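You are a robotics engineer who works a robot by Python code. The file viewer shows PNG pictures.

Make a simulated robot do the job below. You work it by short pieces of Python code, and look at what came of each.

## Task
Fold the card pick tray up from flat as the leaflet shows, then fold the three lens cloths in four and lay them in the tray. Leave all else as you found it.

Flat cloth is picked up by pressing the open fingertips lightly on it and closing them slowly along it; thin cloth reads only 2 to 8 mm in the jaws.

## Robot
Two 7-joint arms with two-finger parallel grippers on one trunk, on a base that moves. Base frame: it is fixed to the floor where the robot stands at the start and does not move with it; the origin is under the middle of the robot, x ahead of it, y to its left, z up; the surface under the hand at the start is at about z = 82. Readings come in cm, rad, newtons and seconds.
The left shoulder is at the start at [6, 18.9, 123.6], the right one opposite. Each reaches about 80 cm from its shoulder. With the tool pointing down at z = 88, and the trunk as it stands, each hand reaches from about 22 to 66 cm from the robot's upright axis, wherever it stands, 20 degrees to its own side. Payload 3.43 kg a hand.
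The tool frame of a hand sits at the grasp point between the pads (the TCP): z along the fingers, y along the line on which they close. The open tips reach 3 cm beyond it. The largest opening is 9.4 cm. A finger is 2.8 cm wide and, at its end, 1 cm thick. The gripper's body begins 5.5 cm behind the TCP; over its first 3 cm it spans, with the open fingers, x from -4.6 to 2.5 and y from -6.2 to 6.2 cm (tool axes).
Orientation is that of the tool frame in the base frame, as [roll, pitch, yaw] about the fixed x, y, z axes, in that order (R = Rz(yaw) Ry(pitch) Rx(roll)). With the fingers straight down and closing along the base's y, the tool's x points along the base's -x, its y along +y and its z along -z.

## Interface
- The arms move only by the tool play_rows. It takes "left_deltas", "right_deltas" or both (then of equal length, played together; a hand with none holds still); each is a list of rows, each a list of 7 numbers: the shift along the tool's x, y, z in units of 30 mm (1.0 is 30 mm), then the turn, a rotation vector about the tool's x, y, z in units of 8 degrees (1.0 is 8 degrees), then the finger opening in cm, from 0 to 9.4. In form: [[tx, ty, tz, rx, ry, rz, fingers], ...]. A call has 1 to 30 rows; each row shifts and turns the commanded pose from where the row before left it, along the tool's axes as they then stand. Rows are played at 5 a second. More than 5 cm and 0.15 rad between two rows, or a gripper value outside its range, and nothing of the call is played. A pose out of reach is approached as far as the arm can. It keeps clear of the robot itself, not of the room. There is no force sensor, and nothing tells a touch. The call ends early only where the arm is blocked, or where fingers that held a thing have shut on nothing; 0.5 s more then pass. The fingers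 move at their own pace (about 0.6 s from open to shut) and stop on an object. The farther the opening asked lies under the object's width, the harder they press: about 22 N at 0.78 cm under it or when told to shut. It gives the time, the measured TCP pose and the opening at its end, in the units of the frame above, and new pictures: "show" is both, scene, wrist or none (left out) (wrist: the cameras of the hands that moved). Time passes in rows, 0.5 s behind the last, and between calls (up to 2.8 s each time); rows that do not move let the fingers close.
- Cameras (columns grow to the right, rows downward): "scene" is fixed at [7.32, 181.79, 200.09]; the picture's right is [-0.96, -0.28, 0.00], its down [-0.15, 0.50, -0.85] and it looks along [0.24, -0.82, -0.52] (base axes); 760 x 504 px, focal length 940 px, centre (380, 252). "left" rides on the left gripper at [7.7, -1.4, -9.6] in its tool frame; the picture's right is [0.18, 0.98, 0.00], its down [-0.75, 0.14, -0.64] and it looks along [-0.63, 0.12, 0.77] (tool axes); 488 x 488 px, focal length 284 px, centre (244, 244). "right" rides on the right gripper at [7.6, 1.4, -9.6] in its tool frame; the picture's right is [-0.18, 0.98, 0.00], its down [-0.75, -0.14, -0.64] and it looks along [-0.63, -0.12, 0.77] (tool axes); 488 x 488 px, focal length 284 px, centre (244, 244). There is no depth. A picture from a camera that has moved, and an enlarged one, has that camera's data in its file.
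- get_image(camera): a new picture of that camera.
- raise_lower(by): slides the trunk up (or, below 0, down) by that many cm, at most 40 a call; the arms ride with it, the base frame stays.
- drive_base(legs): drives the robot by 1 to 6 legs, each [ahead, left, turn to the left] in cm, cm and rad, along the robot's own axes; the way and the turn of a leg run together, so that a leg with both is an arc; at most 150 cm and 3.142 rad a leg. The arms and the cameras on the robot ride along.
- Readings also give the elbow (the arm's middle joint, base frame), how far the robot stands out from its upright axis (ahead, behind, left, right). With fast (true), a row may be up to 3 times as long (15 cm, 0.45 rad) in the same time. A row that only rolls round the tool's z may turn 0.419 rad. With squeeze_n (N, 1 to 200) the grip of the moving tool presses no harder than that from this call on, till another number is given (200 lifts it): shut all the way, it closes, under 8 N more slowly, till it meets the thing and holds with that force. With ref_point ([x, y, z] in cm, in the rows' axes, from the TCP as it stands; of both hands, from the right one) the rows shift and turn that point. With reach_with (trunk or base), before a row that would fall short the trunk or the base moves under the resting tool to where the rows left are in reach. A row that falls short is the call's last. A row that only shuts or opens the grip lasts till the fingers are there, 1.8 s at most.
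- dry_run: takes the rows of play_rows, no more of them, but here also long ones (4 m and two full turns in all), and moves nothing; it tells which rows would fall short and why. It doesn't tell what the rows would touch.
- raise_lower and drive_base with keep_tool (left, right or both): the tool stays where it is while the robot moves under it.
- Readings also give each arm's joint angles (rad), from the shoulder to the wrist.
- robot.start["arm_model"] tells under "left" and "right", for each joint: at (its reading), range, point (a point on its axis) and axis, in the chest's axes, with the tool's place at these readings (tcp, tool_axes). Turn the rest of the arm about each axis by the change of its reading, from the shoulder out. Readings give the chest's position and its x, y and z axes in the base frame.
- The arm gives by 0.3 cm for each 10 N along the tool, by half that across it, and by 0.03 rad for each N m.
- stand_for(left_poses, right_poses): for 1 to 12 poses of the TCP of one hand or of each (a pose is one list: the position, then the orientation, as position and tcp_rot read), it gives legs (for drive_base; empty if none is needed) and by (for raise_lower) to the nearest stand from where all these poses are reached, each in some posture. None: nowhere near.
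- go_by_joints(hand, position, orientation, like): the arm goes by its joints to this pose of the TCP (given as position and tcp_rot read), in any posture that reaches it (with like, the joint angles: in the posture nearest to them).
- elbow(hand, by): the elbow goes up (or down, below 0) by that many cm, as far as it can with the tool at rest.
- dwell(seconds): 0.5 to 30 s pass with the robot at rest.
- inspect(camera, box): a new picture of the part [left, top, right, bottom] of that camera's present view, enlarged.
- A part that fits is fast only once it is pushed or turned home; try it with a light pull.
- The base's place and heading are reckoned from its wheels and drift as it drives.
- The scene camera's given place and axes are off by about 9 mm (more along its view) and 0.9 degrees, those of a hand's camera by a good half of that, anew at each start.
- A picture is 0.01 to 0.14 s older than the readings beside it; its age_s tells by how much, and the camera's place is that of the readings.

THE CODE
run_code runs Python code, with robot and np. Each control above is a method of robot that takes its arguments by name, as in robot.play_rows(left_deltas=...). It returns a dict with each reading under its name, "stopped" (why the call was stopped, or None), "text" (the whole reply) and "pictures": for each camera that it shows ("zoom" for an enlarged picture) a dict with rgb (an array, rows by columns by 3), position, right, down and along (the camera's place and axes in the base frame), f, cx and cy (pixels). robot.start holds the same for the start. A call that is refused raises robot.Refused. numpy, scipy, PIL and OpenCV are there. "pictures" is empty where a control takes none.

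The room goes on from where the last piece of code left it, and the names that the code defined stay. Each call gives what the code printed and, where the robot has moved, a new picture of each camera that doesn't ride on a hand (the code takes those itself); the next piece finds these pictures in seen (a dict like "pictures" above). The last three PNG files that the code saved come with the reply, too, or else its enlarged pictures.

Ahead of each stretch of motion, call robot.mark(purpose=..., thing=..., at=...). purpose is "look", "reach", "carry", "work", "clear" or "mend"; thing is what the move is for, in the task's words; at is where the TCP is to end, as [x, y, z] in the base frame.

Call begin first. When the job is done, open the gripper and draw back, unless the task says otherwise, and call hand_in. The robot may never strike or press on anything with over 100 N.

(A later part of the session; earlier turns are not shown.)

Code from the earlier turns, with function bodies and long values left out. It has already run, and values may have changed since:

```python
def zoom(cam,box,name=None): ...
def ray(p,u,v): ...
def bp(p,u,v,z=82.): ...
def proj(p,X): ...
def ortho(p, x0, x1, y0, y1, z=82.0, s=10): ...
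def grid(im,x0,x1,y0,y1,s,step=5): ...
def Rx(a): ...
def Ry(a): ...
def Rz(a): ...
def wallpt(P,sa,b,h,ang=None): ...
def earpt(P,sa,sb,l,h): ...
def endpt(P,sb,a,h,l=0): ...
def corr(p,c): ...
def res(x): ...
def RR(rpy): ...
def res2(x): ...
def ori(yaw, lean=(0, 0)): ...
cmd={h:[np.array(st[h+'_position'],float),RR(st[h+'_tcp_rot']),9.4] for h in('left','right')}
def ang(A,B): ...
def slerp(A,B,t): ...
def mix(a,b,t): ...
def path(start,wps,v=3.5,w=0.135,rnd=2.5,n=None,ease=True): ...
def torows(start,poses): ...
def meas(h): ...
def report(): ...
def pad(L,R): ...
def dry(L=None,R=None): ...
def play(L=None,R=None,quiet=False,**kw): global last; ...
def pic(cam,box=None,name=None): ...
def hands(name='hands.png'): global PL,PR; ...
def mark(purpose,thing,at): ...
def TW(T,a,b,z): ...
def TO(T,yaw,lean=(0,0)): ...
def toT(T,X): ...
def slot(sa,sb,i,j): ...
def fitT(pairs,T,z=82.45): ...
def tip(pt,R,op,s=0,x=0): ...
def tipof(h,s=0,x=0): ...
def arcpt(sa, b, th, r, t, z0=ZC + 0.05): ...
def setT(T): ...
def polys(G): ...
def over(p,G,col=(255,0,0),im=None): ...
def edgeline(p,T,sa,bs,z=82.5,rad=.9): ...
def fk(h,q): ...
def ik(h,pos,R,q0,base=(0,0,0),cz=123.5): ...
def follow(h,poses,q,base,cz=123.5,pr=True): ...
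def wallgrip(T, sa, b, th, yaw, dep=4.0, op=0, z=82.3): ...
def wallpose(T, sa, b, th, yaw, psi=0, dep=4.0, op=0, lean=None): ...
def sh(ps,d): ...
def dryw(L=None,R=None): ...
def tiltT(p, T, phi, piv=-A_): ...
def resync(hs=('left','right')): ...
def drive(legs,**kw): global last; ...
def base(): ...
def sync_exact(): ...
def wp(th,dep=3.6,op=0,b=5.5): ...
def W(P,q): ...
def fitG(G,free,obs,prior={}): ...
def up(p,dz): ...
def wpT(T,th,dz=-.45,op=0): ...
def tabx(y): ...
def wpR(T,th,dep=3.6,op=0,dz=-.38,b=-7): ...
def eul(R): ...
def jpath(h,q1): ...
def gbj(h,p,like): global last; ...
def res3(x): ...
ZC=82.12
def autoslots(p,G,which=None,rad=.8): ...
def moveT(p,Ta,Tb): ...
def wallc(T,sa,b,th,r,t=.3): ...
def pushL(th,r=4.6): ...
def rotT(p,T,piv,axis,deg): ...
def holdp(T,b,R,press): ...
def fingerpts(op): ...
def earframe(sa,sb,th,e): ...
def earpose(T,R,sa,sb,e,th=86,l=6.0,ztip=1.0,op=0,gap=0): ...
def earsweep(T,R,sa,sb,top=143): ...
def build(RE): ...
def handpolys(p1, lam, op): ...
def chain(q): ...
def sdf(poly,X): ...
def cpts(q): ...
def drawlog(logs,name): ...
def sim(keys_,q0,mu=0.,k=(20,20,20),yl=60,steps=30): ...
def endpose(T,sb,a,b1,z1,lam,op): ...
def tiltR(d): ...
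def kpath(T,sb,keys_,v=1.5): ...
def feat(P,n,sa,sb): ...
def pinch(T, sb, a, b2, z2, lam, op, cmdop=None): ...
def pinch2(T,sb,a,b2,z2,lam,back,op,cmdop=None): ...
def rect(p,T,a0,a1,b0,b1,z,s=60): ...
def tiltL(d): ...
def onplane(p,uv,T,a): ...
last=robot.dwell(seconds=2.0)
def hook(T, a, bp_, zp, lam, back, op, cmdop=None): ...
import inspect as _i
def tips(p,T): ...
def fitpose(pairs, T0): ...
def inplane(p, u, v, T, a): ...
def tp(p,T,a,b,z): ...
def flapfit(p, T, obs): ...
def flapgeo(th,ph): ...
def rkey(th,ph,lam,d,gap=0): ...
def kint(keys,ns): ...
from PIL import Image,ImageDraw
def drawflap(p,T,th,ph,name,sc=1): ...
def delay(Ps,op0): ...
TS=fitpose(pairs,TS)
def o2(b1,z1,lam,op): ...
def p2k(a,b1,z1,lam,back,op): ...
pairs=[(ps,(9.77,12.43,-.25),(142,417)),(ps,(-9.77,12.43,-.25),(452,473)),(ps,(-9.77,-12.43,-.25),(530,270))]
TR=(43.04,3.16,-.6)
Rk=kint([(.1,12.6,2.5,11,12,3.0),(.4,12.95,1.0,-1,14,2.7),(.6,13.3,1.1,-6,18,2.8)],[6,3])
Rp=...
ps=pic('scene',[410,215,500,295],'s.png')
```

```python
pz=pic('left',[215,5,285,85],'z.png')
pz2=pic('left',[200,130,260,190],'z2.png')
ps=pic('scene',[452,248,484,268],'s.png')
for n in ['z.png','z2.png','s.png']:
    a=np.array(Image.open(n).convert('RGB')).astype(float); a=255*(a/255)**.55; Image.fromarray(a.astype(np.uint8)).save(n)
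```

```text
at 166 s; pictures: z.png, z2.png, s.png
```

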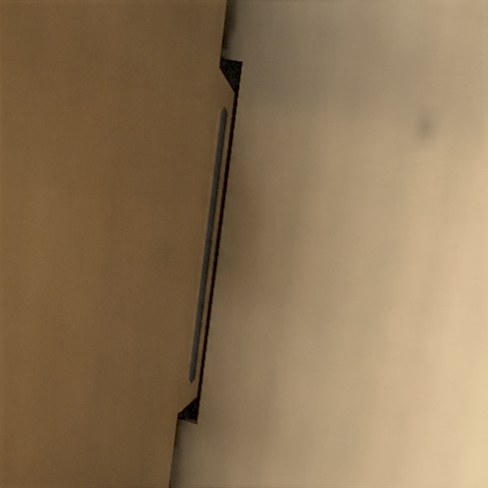

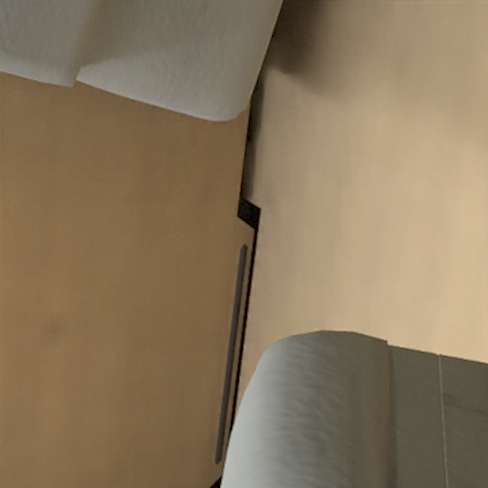

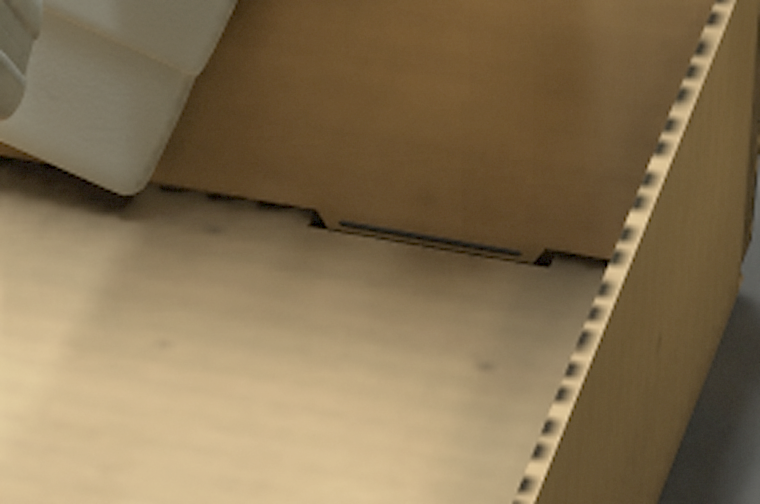

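```python
c=cmd['right']
Rp=[[c[0]+np.array([0,0,-dz]),c[1],0] for dz in (.25,.5,.75,.95,.95)]
mark('work','tabs of the right end of the tray',Rp[-1][0])
play(None,Rp,squeeze_n=12)
def tabs():
    global pz,pz2,ps
    pz=pic('left',[215,5,285,85],'z.png')
    pz2=pic('left',[200,130,260,190],'z2.png')
    ps=pic('scene',[452,248,484,268],'s.png')
    for n in ['z.png','z2.png','s.png']:
        a=np.array(Image.open(n).convert('RGB')).astype(float); a=255*(a/255)**.55; Image.fromarray(a.astype(np.uint8)).save(n)
tabs()
```

```text
left at [43.72  4.7  92.84] meas-cmd [-0.12 -0.03  0.11] rot err deg [-0.01 -0.23  0.02] open 0.0 q [ 0.02  0.92  0.55  1.42 -1.88 -0.89  1.89]
right at [42.62 -8.8  85.8 ] meas-cmd [ 0.03 -0.04  0.6 ] rot err deg [ 0.95 -0.07 -0.03] open 1.58 q [-0.37  0.98  0.41  1.76  0.61 -0.34 -0.25]
t 167.3 chest [-0.07, 0.31, 124.19]
at 167 s; pictures: scene, z.png, z2.png, s.png
```

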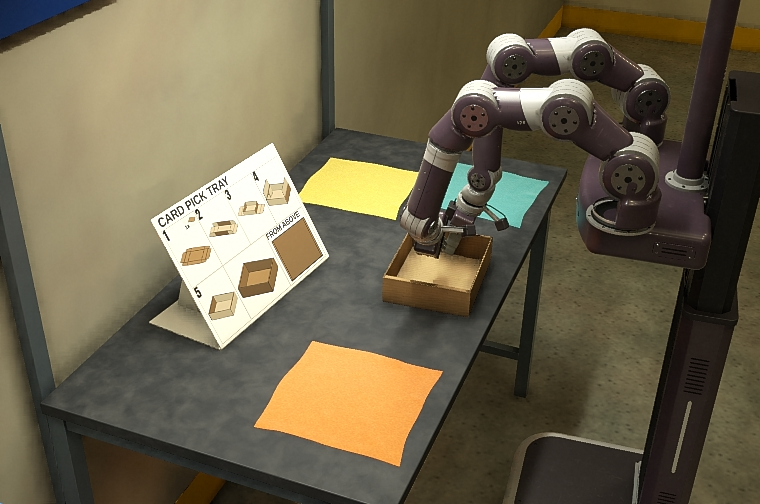

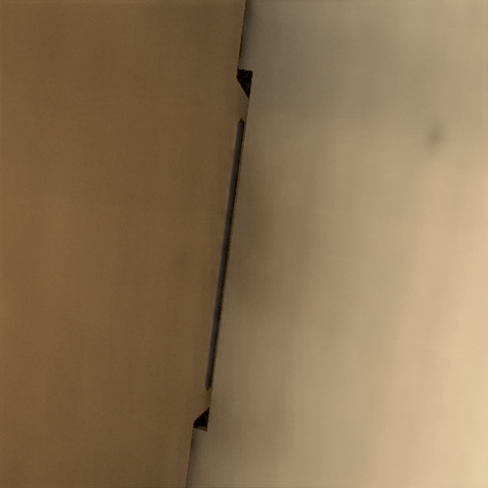

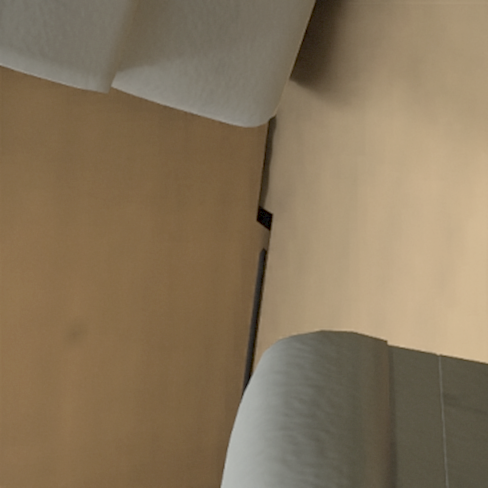

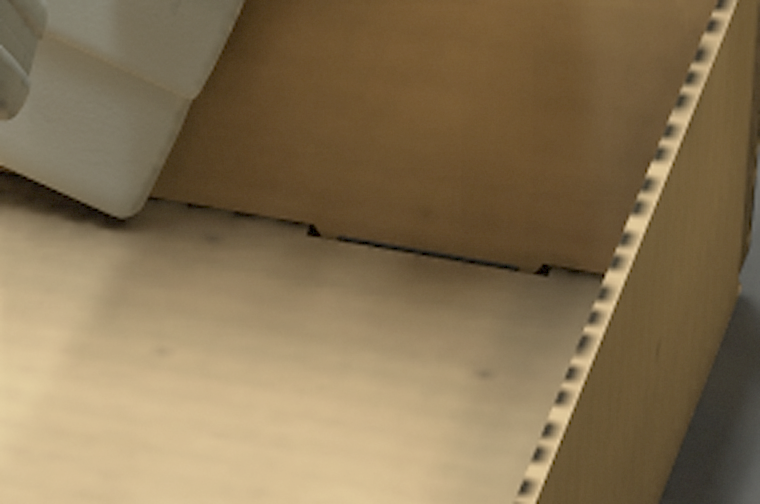

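```python
c=cmd['right']
Rp=[[c[0]+np.array([0,0,-dz]),c[1],0] for dz in (.2,.4,.4)]
mark('work','tabs of the right end of the tray',Rp[-1][0])
play(None,Rp)
tabs()
```

```text
left at [43.7   4.7  92.86] meas-cmd [-0.14 -0.03  0.13] rot err deg [-0.01 -0.23  0.02] open 0.0 q [ 0.02  0.92  0.55  1.42 -1.88 -0.89  1.89]
right at [42.65 -8.81 85.55] meas-cmd [ 0.06 -0.05  0.75] rot err deg [ 0.84  0.04 -0.01] open 1.58 q [-0.37  0.99  0.41  1.75  0.62 -0.34 -0.26]
t 168.4 chest [-0.15, 0.28, 124.2]
at 168 s; pictures: scene, z.png, z2.png, s.png
```

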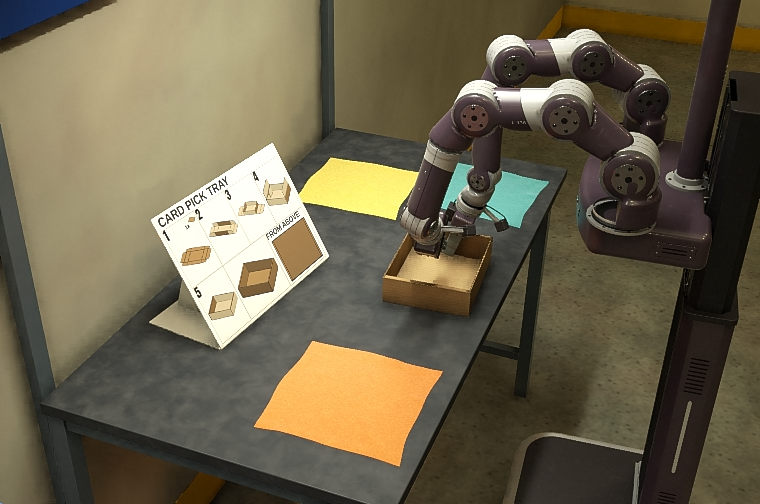

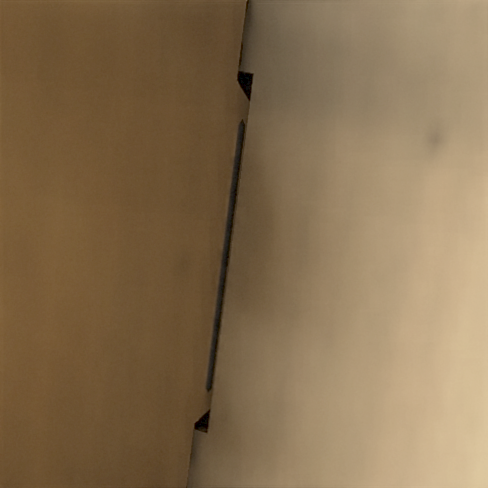

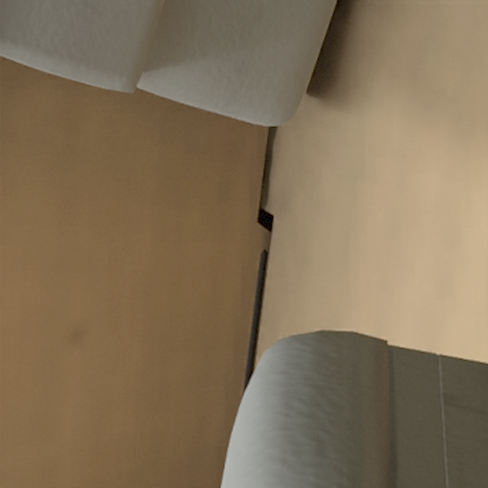

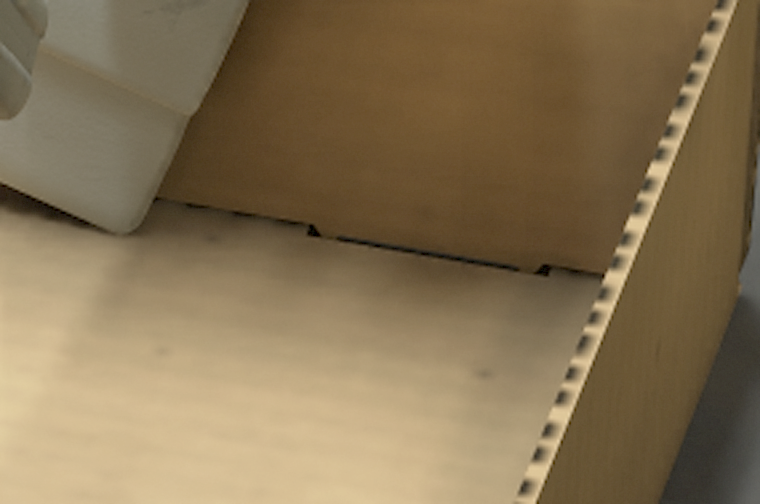

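```python
a1=pic('right',[0,0,110,110],'z.png')
a2=pic('scene',[474,228,501,246],'z2.png')
a3=pic('scene',[456,284,483,302],'s.png')
for n in ['z.png','z2.png','s.png']:
    a=np.array(Image.open(n).convert('RGB')).astype(float); a=255*(a/255)**.6; Image.fromarray(a.astype(np.uint8)).save(n)
```

```text
at 168 s; pictures: z.png, z2.png, s.png
```

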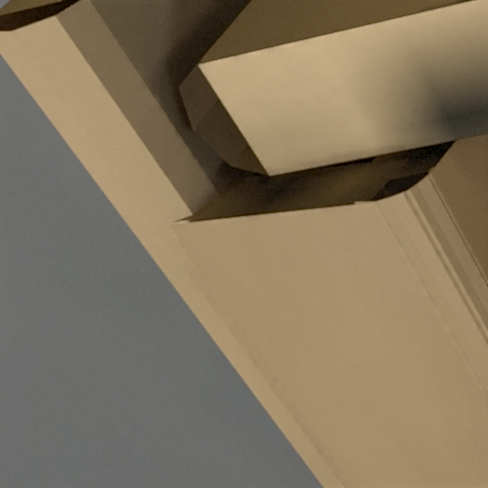

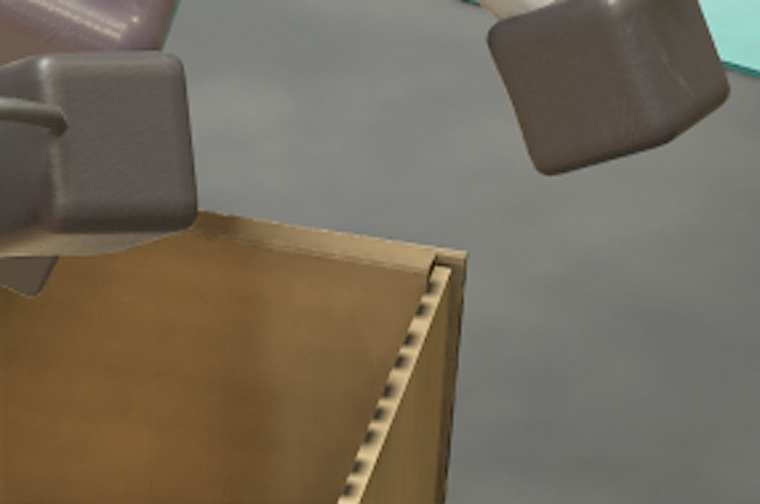

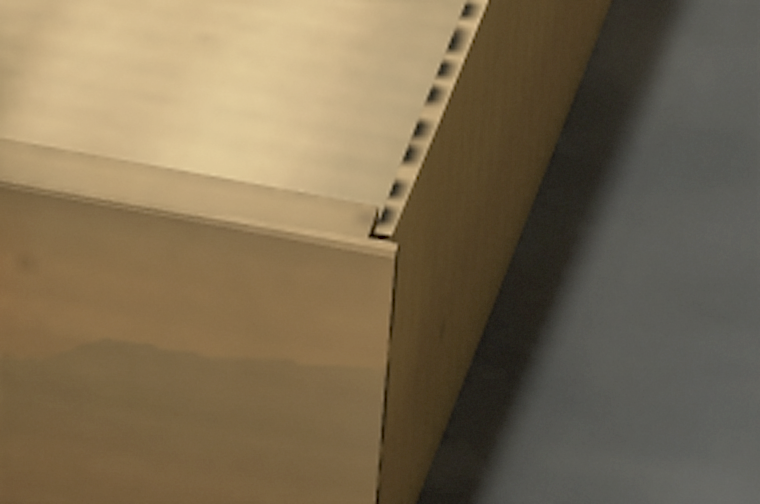

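```python
c=cmd['right']; ax=c[1][:,2]
Rp=[[c[0]+np.array([0,0,.3]),c[1],3.2],[c[0]+np.array([0,0,.8]),c[1],4.2],[c[0]+np.array([0,0,.8])-ax*1.2,c[1],4.6],[c[0]+np.array([0,0,.8])-ax*2.5,c[1],4.6]]
mark('clear','right end of the tray',Rp[-1][0])
play(None,Rp,squeeze_n=200)
tabs()
```

```text
left at [43.78  4.74 92.86] meas-cmd [-0.06  0.01  0.13] rot err deg [-0.11 -0.11  0.08] open 0.0 q [ 0.02  0.92  0.55  1.42 -1.88 -0.89  1.89]
right at [41.82 -8.61 87.86] meas-cmd [ 0.   -0.1  -0.11] rot err deg [0.02 0.14 0.19] open 4.61 q [-0.39  0.92  0.4   1.84  0.68 -0.34 -0.3 ]
t 169.7 chest [0.08, 0.31, 124.17]
at 170 s; pictures: scene, z.png, z2.png, s.png
```

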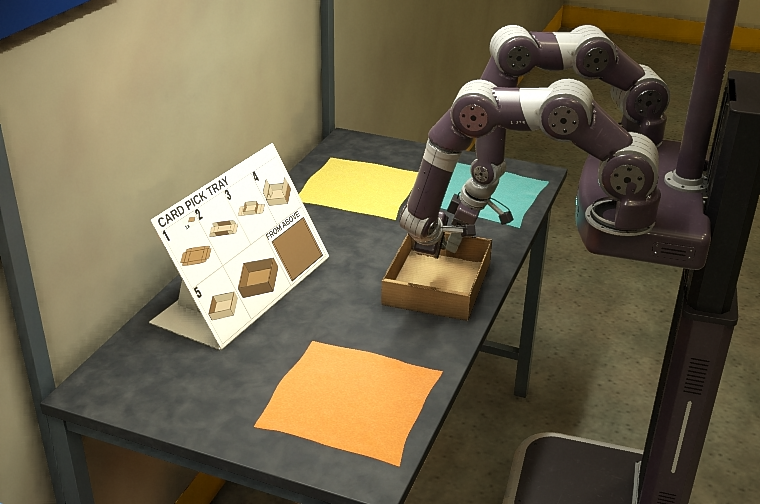

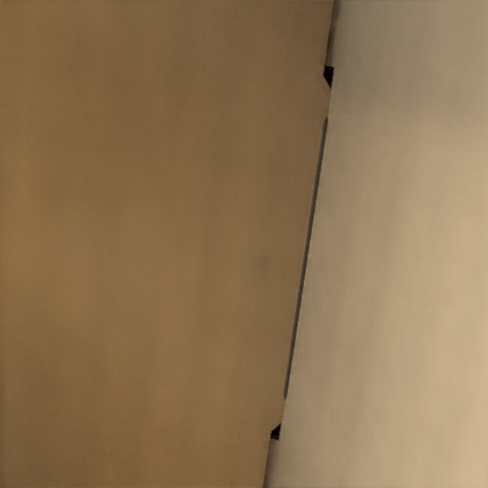

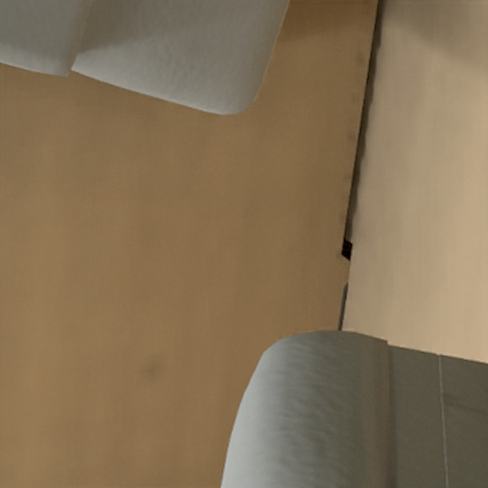

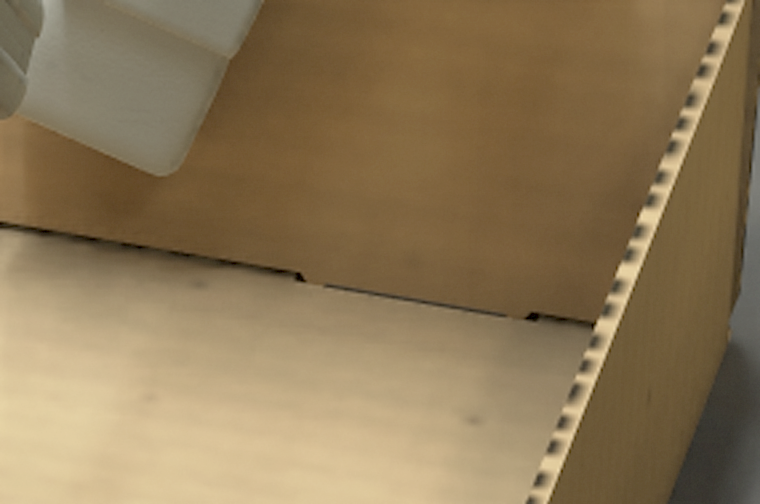

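```python
ps=pic('scene',[390,185,510,325],'s.png')
hands('h.png')
print({k:v for k,v in last.items() if k not in('pictures','text')})
for j in robot.start['arm_model']['left']['joints'] if isinstance(robot.start['arm_model']['left'],dict) and 'joints' in robot.start['arm_model']['left'] else [robot.start['arm_model']['left']]: print(j)
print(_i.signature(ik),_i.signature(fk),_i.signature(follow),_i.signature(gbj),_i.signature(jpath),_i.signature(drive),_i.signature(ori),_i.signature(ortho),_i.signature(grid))
```

```text
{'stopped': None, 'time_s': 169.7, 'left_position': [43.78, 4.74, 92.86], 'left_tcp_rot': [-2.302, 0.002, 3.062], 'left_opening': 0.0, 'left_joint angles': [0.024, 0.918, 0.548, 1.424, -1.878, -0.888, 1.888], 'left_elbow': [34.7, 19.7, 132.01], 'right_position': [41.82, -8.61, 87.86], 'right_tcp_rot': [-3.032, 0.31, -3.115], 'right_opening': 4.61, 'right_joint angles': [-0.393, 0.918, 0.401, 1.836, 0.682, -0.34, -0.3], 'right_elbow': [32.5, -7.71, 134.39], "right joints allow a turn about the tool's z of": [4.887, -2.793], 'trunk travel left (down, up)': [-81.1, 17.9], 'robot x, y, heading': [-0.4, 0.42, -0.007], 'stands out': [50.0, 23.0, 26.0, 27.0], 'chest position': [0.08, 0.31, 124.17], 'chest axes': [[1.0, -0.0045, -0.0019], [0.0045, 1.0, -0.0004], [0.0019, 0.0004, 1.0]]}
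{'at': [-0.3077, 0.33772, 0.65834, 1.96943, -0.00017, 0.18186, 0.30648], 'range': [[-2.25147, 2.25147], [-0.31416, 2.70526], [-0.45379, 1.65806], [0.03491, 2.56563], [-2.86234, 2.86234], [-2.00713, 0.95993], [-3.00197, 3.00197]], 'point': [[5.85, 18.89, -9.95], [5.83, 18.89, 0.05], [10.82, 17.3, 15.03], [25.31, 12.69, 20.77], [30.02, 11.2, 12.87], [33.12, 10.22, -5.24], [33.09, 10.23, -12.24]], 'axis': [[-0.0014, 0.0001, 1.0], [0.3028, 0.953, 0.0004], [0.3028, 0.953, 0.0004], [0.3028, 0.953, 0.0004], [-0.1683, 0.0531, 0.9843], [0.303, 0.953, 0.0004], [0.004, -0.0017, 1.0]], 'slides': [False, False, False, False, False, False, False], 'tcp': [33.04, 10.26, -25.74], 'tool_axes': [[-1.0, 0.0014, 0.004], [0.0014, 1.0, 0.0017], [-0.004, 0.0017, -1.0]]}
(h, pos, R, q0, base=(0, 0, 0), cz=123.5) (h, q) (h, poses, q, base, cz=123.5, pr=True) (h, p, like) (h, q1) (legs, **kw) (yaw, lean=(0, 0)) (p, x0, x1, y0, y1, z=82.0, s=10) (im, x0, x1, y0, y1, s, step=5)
at 170 s; pictures: s.png, h.png
```

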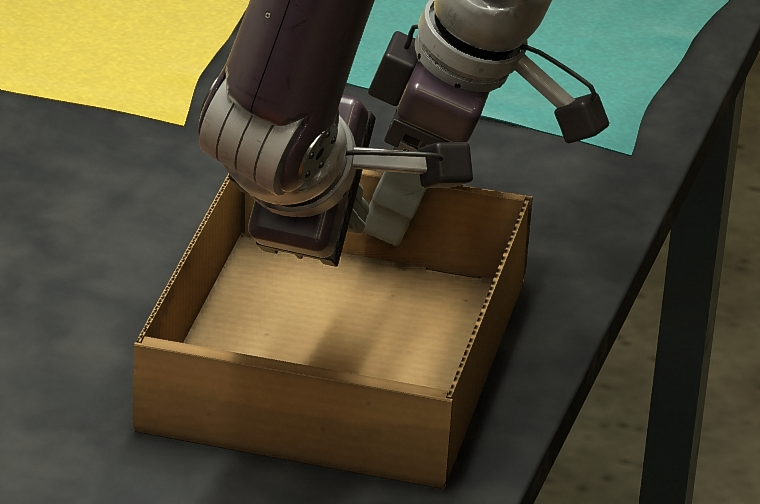

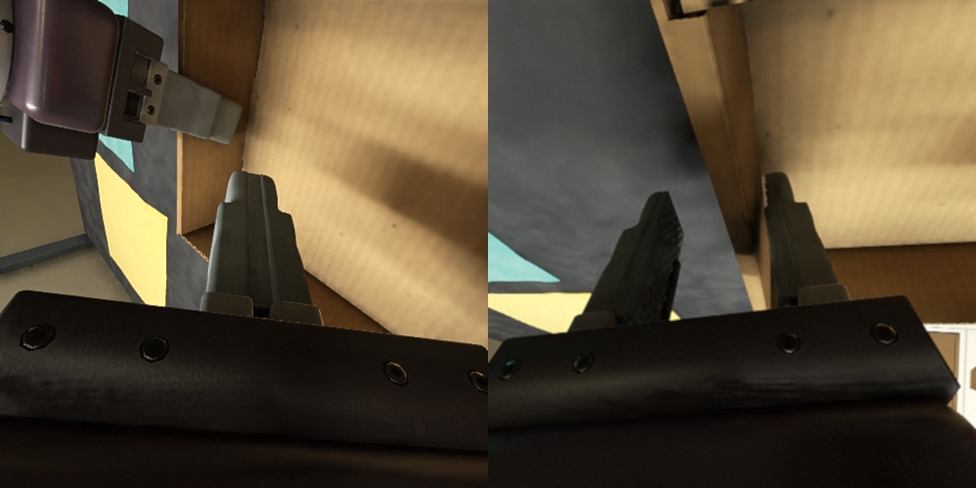

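```python
pairs=[(ps,(9.77,12.43,-.25),(134,431)),(ps,(-9.77,12.43,-.25),(444,488)),(ps,(-9.77,-12.43,-.25),(524,280))]
TS=fitpose(pairs,TS)
TR=(TS[0]+.04,TS[1]+.36,TS[2]); TL=(TS[0]+.08,TS[1]+.5,TS[2])
def bpT(p,u,v,z,T):
    X=np.array(bp(p,u,v,ZC+z)); X=np.r_[X[:2],ZC+z]; return np.round(toT(T,X),2)
for uv in [(218,12),(267,254),(162,0),(273,311),(181,20)]: print(uv,bpT(PR,*uv,6.3,TR))
print(tips(cmd['right'],TR))
pz=pic('right',[140,0,320,320],'z.png')
```

```text
[43.13  4.35 -0.53] [-0.9 -0.2  0.8  0.2  0.2 -0.2]
(218, 12) [ -9.58 -11.75  88.42]
(267, 254) [ -1.32 -11.78  88.42]
(162, 0) [ -9.88 -12.62  88.42]
(273, 311) [  5.91 -12.15  88.42]
(181, 20) [ -9.57 -12.41  88.42]
[array([ -0.3 , -11.24,  84.89]), array([ -0.31, -15.82,  85.37])]
at 170 s; pictures: z.png
```

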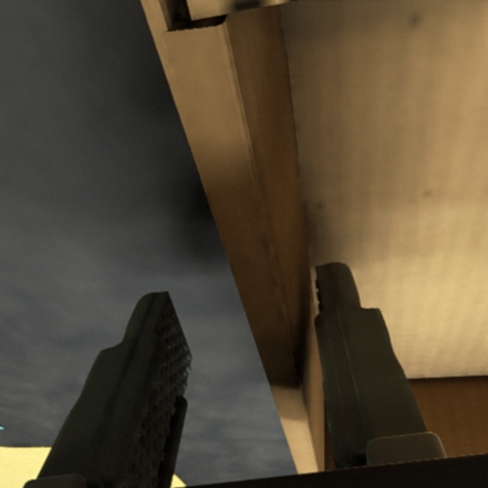

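```python
c=cmd['right']
def withtip(c,T,a,b,z,op=None,s=1):
    op=c[2] if op is None else op
    P=np.array(TW(T,a,b,0)); P=np.array([P[0],P[1],ZC+z])
    return [P-c[1]@np.array([0,s*op/2,3.0]),c[1],op]
w1=withtip(c,TR,.4,-11.0,7.2); w2=withtip(c,TR,1.0,-12.25,7.5); w3=withtip(c,TR,1.0,-12.25,6.8); w4=withtip(c,TR,1.0,-12.25,5.9)
Rp=path(c,[w1],n=3,ease=False)+[w2,w3,withtip(c,TR,1.0,-12.25,6.35),w4,w4]
print([tips(p,TR)[0] for p in Rp],dryw(None,Rp))
b0=pic('left',[225,5,295,85])
mark('work','top of the right end wall of the tray',w4[0])
play(None,Rp)
b1=pic('left',[225,5,295,85])
def gam(p,g=.55): a=np.array(p['rgb']).astype(float); return (255*(a/255)**g).astype(np.uint8)
Image.fromarray(np.hstack([gam(b0),gam(b1)])).save('z.png')
hands('h.png')
```

```text
[array([ -0.07, -11.16,  86.37]), array([  0.17, -11.08,  87.84]), array([  0.4 , -11.  ,  89.32]), array([  1.  , -12.25,  89.62]), array([  1.  , -12.25,  88.92]), array([  1.  , -12.25,  88.47]), array([  1.  , -12.25,  88.02]), array([  1.  , -12.25,  88.02])] every row is in reach
left at [43.65  4.71 92.88] meas-cmd [-0.19 -0.02  0.15] rot err deg [-0.   -0.17  0.08] open 0.0 q [ 0.02  0.93  0.55  1.42 -1.88 -0.89  1.89]
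right at [43.1  -9.53 91.88] meas-cmd [-0.01 -0.01  0.78] rot err deg [0.68 0.04 0.05] open 4.53 q [-0.34  0.83  0.33  1.92  0.76 -0.28 -0.43]
t 171.4 chest [-0.17, 0.29, 124.23]
at 171 s; pictures: scene, z.png, h.png
```

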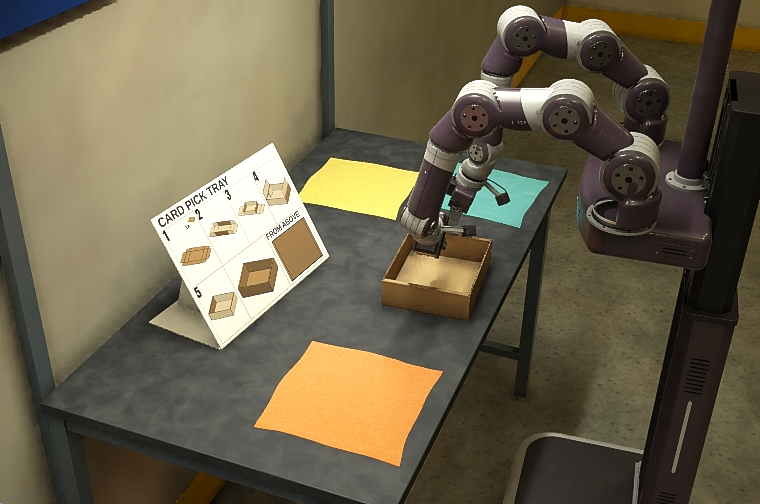

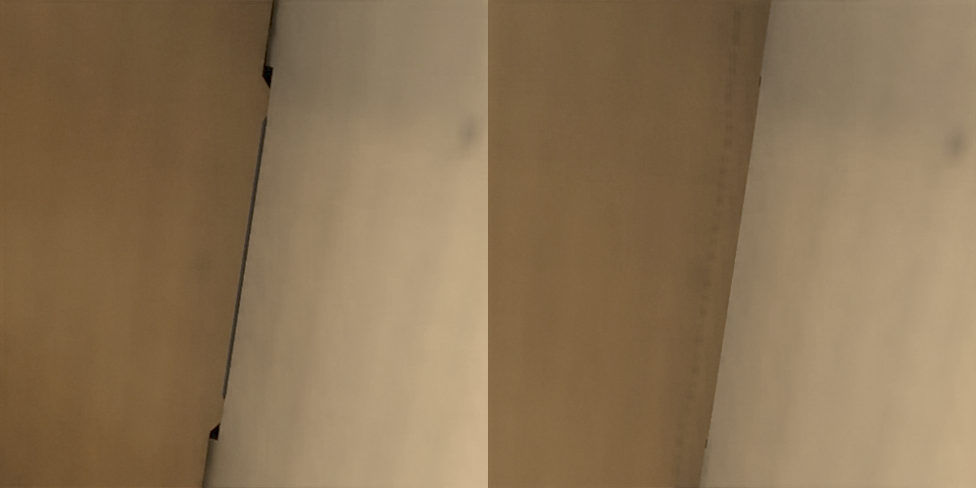

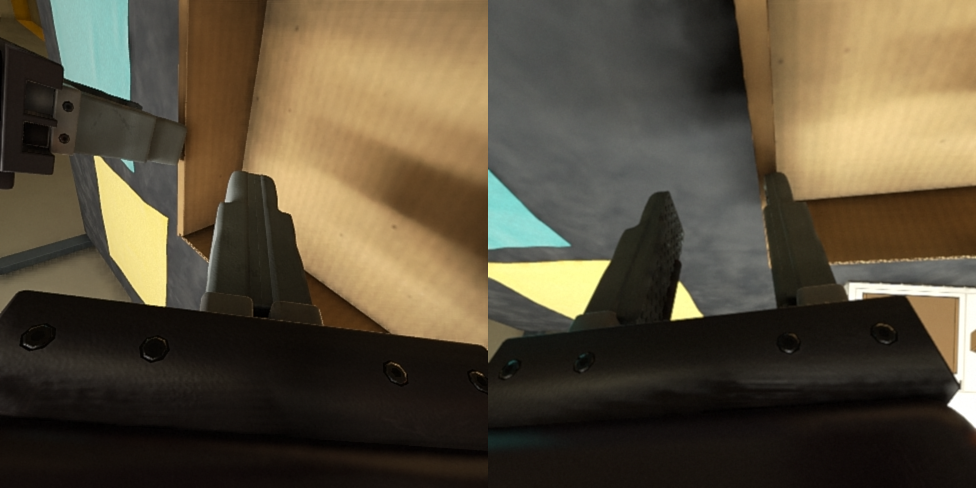

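```python
c=cmd['right']
r1=[c[0]+np.array([0,0,2.0]),c[1],c[2]]
r2=[c[0]+np.array([-1,1.5,7.0]),c[1],c[2]]
lt=pinch2(TL,1,1.0,12.25,8.3,-6,18,0)
print(np.round(lt[0],2),tips(lt,TL),np.round(lt[1][:,2],2))
Lp=path(cmd['left'],[lt]); Rp=path(c,[r1,r2],n=len(Lp),rnd=1)
print(len(Lp),dryw(Lp,Rp)); print([tips(p,TL)[0] for p in Lp])
```

```text
[43.39 16.8  93.26] [array([ 1.  , 12.25, 90.42]), array([ 1.  , 12.25, 90.42])] [ 0.31  0.1  -0.95]
9 every row is in reach
[array([ 0.5 , -1.47, 90.63]), array([ 0.57,  0.3 , 90.46]), array([ 0.65,  2.09, 90.34]), array([ 0.72,  3.91, 90.25]), array([ 0.79,  5.75, 90.21]), array([ 0.86,  7.6 , 90.21]), array([ 0.92,  9.46, 90.26]), array([ 0.98, 11.32, 90.36]), array([ 1.  , 12.25, 90.42])]
at 171 s; pictures: scene
```

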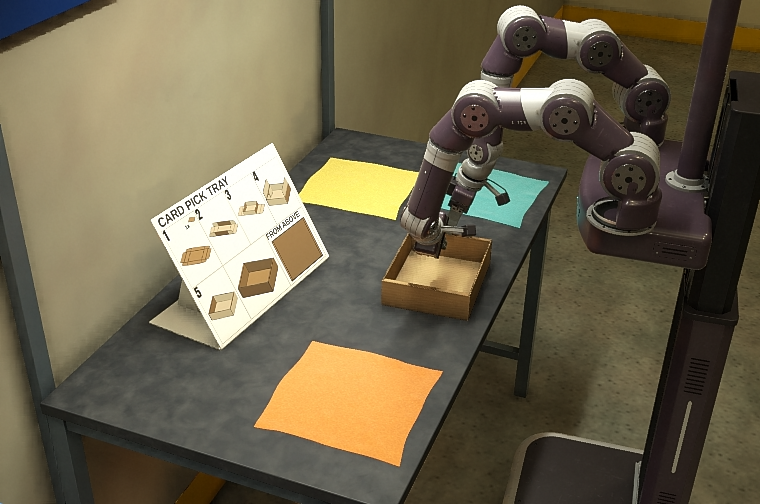

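```python
r2=[np.array([47.,-11.,100.]),ori(87),4.6]
print(np.round(ori(87),2))
Rp=path(c,[r1,r2],rnd=1.5); Lp=path(cmd['left'],[lt],n=len(Rp))
print(len(Lp),dryw(Lp,Rp))
print(ik('right',r2[0],r2[1],np.array(last['right_joint angles']),base(),124))
print(base())
```

```text
[[-0.05 -1.    0.  ]
 [-1.    0.05  0.  ]
 [ 0.    0.   -1.  ]]
13 right hand would fall short: row 7, 8, 9, 10, 11, 12, 13 (row 7: joint 7 at its end (1 is at the shoulder); short by 0.6 cm and 0.07 rad; another posture of the arm reaches the last pose; with reach_with the robot looks for a place from which the rows are in reach)
(array([-0.19,  0.69,  0.31,  1.59,  0.  ,  0.54, -1.34]), np.float64(0.00027023903775367163))
(-0.4, 0.41, -0.007)
at 171 s; pictures: scene
```

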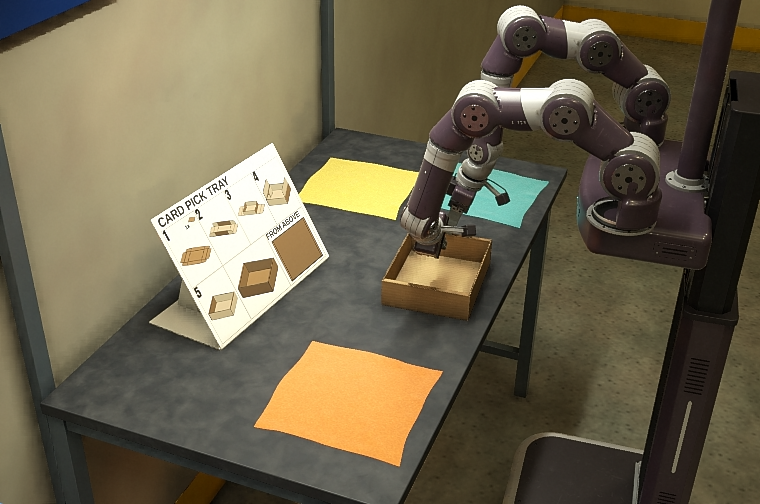

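```python
from scipy.spatial.transform import Rotation as Ro
print(np.round(ori(0,(-18,0))[:,2],2),np.round(ori(0,(0,10))[:,2],2))
def shoulder(h):
    bx,by,bh=base(); s=1 if h=='left' else -1
    c_,s_=np.cos(bh),np.sin(bh)
    return np.array([bx+c_*5.85-s_*s*18.89,by+s_*5.85+c_*s*18.89])
def mkR(yaw,tilt):
    # tilt: horizontal vector (deg) toward which the fingers point
    t=np.radians(np.array([tilt[0],tilt[1],0.])); rv=np.cross([0,0,-1.],t)
    return Ro.from_rotvec(rv).as_matrix()@ori(yaw)
def unR(R):
    z=R[:,2]; ang=np.arccos(np.clip(-z[2],-1,1)); hv=z[:2]/max(np.linalg.norm(z[:2]),1e-9)
    tilt=np.degrees(ang)*hv
    R0=Ro.from_rotvec(np.cross([0,0,-1.],np.radians(np.r_[tilt,0]))).as_matrix().T@R
    return np.degrees(np.arctan2(-R0[1,0],-R0[0,0])),tilt
def upright(h,start,wps,yaw1,n,fl=.25,hold=0):
    # positions along path(); tilt goes first into the arm's plane, then to zero
    P=path(start,[[w[0],start[1],w[2]] for w in wps],n=n,rnd=2)
    y0,t0=unR(start[1]); sh=shoulder(h)
    def fr(p): r=p[:2]-sh; r/=np.linalg.norm(r); return r,np.array([-r[1],r[0]])
    r,l=fr(start[0]); a0,b0=t0@r,t0@l
    out=[]
    for i,p in enumerate(P):
        t=max(0,(i+1-hold)/(n-hold)); r,l=fr(p[0])
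        a=a0*(1-max(0,(t-fl*.6)/(1-fl*.6))); b=b0*max(0,1-t/fl)
        out.append([p[0],mkR(y0+(yaw1-y0)*t,a*r+b*l),p[2]])
    return out
print(unR(c[1]),unR(ori(87)))
Rp=upright('right',c,[r1,r2],87,13); Lp=path(cmd['left'],[lt],n=len(Rp))
print(dryw(Lp,Rp)); print([np.round(p[0],1) for p in Rp[:4]])
```

```text
[ 0.31  0.   -0.95] [ 0.   -0.17 -0.98]
(np.float64(0.35115419092273276), array([17.97, -5.99])) (np.float64(87.0), array([0., 0.]))
every row is in reach
[array([43.1, -9.5, 91.5]), array([43.1, -9.5, 92.3]), array([43.3, -9.6, 93.2]), array([43.6, -9.7, 93.9])]
at 171 s; pictures: scene
```

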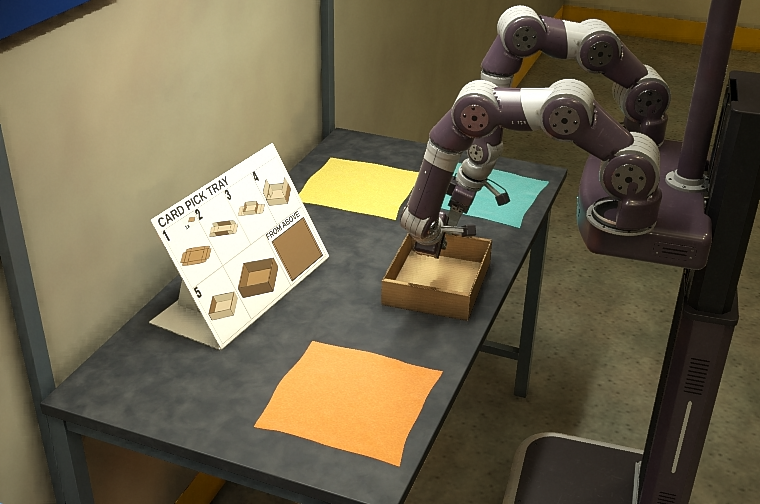

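```python
r0=[c[0]+np.array([0,0,1.2]),c[1],c[2]]; r1=[c[0]+np.array([0,0,2.8]),c[1],c[2]]
Rp=[r0,r1]+upright('right',r1,[r2],87,12); Lp=path(cmd['left'],[lt],n=len(Rp))
t=dryw(Lp,Rp); print(t)
if 'every row' in t:
    mark('reach','top of the left end wall of the tray',lt[0])
    play(Lp,Rp)
    hands('h.png')
```

```text
every row is in reach
left at [43.34 16.78 93.46] meas-cmd [-0.05 -0.02  0.2 ] rot err deg [-0.19 -0.08 -0.2 ] open 0.0 q [-0.13  0.21  1.29  1.33 -1.48  0.14  1.57]
right at [ 46.96 -11.15  99.88] meas-cmd [-0.04 -0.15 -0.12] rot err deg [0.18 0.08 0.18] open 4.61 q [-0.18  0.68  0.32  1.62  0.01  0.52 -1.35]
t 174.7 chest [0.07, 0.25, 124.18]
at 175 s; pictures: scene, h.png
```

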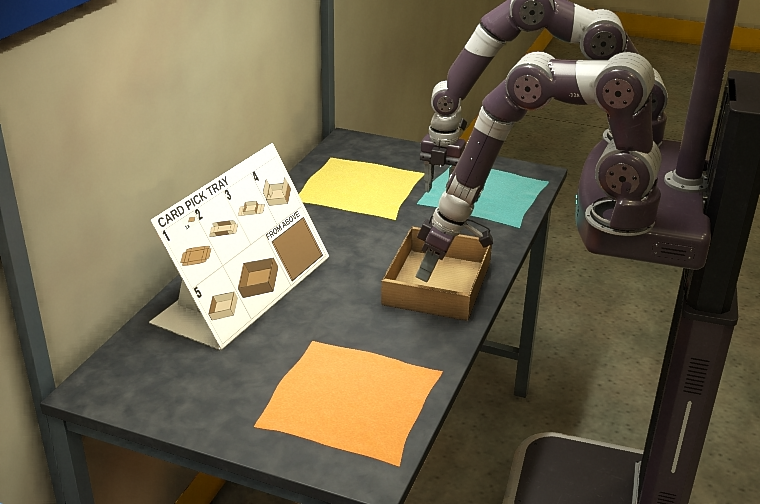

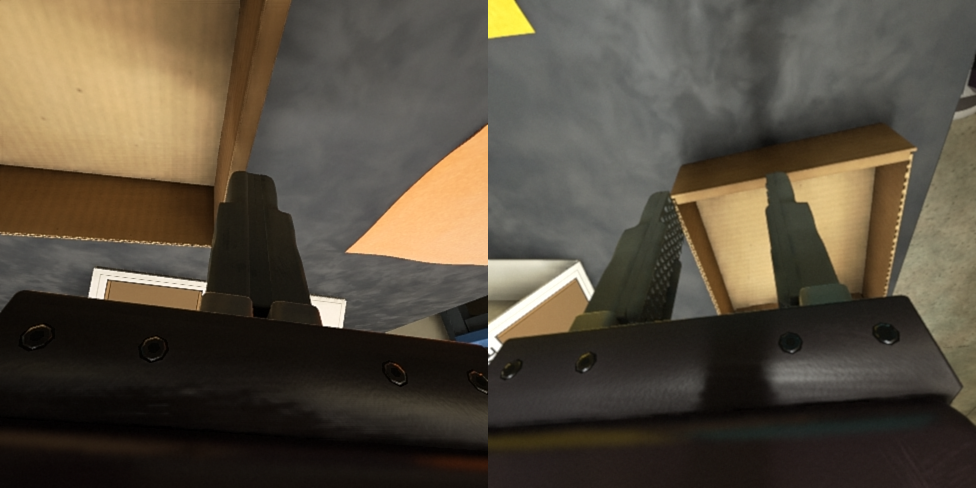

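```python
b0=pic('left',[190,0,300,110]); b2=pic('right',[230,270,310,350])
Image.fromarray(np.hstack([gam(b0),gam(b2)])).save('z.png')
s0=pic('scene',[445,252,490,282]); Image.fromarray(gam(s0)).save('s.png')
for uv in [(265,0),(232,170),(291,0),(246,170)]: print(uv,bpT(PL,*uv,6.3,TL))
for uv in [(240,0),(215,183)]: print(uv,bpT(PL,*uv,0,TL))
```

```text
(265, 0) [-5.98 11.54 88.42]
(232, 170) [ 1.28 11.55 88.42]
(291, 0) [-6.12 12.34 88.42]
(246, 170) [ 1.18 12.29 88.42]
(240, 0) [-3.83 11.3  82.12]
(215, 183) [ 9.08 11.29 82.12]
at 175 s; pictures: z.png, s.png
```

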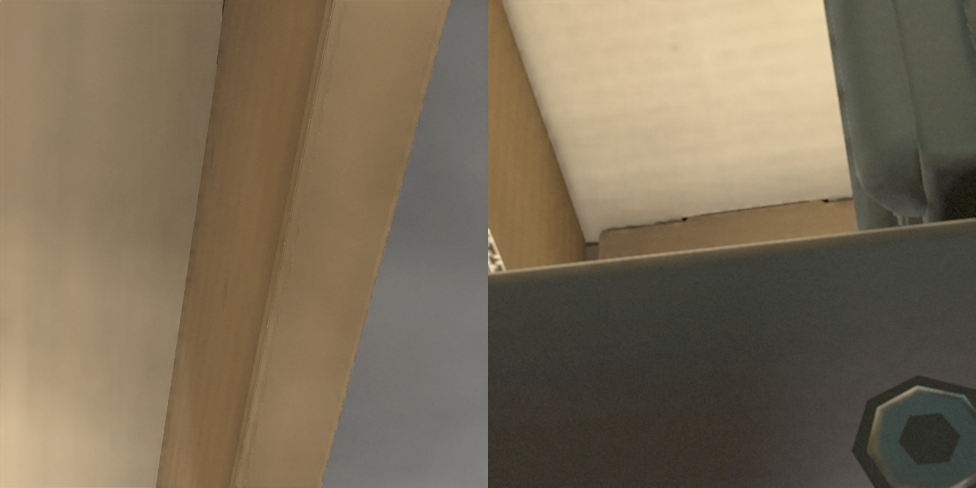

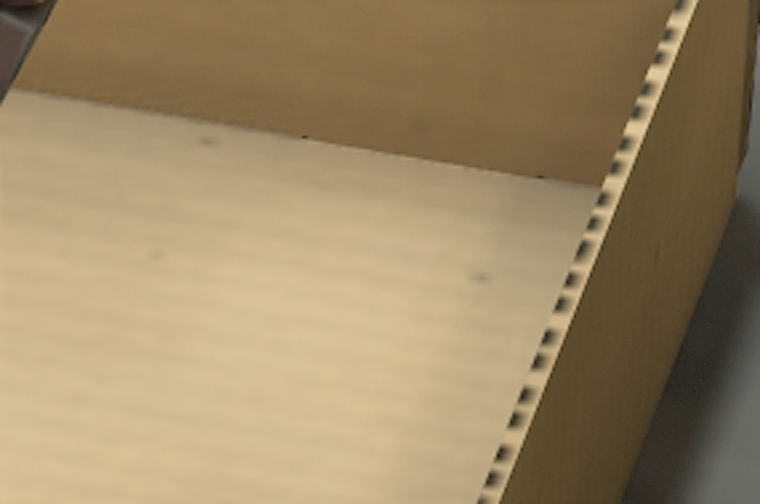

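```python
Lp=[pinch2(TL,1,1.0,12.15,z,-6,18,0) for z in (7.3,6.7,6.25,5.8,5.8)]
print(dryw(Lp))
mark('work','top of the left end wall of the tray',Lp[-1][0])
play(Lp)
b3=pic('right',[230,270,310,350])
Image.fromarray(np.hstack([gam(b2),gam(b3)])).save('z.png')
hands('h.png')
```

```text
every row is in reach
left at [43.37 16.63 91.63] meas-cmd [-0.02 -0.07  0.87] rot err deg [-0.09 -0.26 -0.16] open 0.0 q [-0.14  0.24  1.36  1.22 -1.5   0.14  1.59]
right at [ 46.87 -11.18  99.86] meas-cmd [-0.13 -0.18 -0.14] rot err deg [ 0.28 -0.05  0.01] open 4.61 q [-0.18  0.68  0.32  1.62  0.01  0.52 -1.35]
t 175.9 chest [-0.14, 0.21, 124.21]
at 176 s; pictures: scene, z.png, h.png
```

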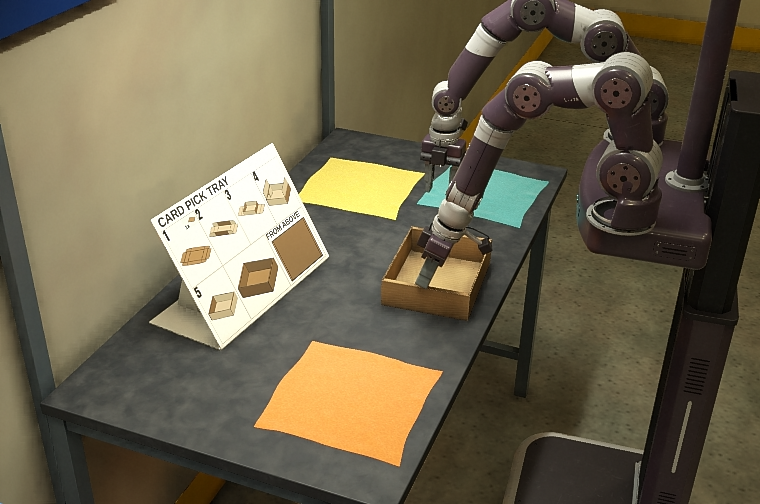

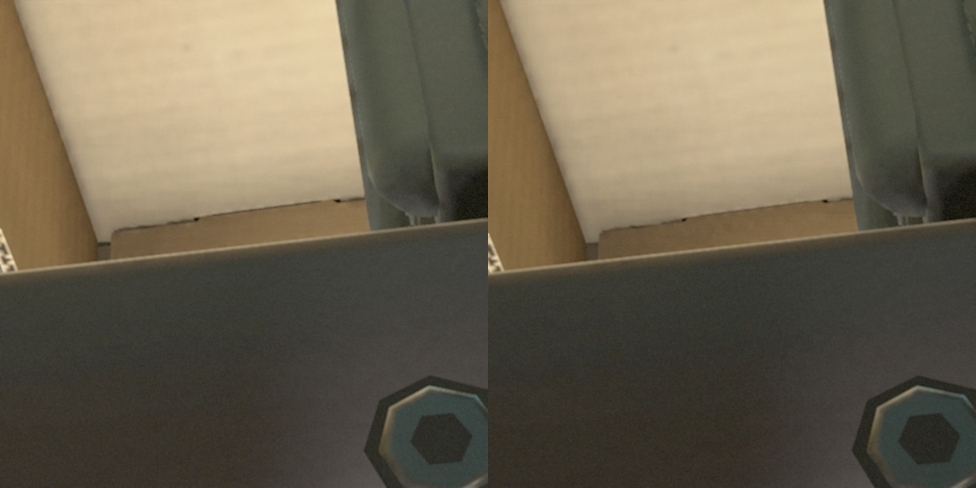

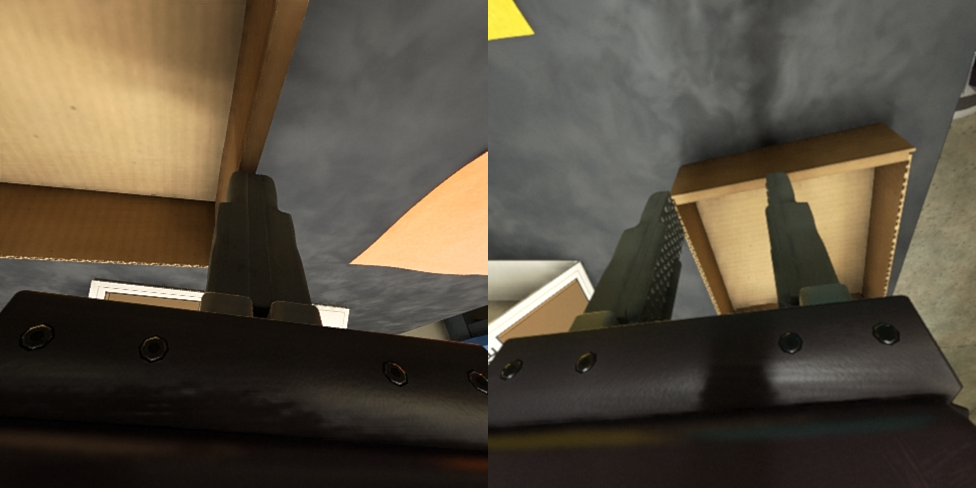

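```python
Lp=[pinch2(TL,1,1.0,12.15,z,-6,18,0) for z in (5.6,5.4,5.4)]
mark('work','top of the left end wall of the tray',Lp[-1][0])
play(Lp)
b3=pic('right',[230,270,310,350])
Image.fromarray(np.hstack([gam(b2),gam(b3)])).save('z.png')
b4=pic('left',[200,110,300,210]); Image.fromarray(gam(b4)).save('z2.png')
```

```text
left at [43.36 16.61 91.59] meas-cmd [-0.03 -0.09  1.23] rot err deg [-0.05 -0.49 -0.2 ] open 0.0 q [-0.14  0.24  1.37  1.21 -1.5   0.14  1.59]
right at [ 46.75 -11.18  99.92] meas-cmd [-0.25 -0.18 -0.08] rot err deg [ 0.28 -0.11  0.01] open 4.61 q [-0.18  0.68  0.32  1.62  0.01  0.52 -1.35]
t 176.6 chest [-0.28, 0.18, 124.19]
at 177 s; pictures: scene, z.png, z2.png
```

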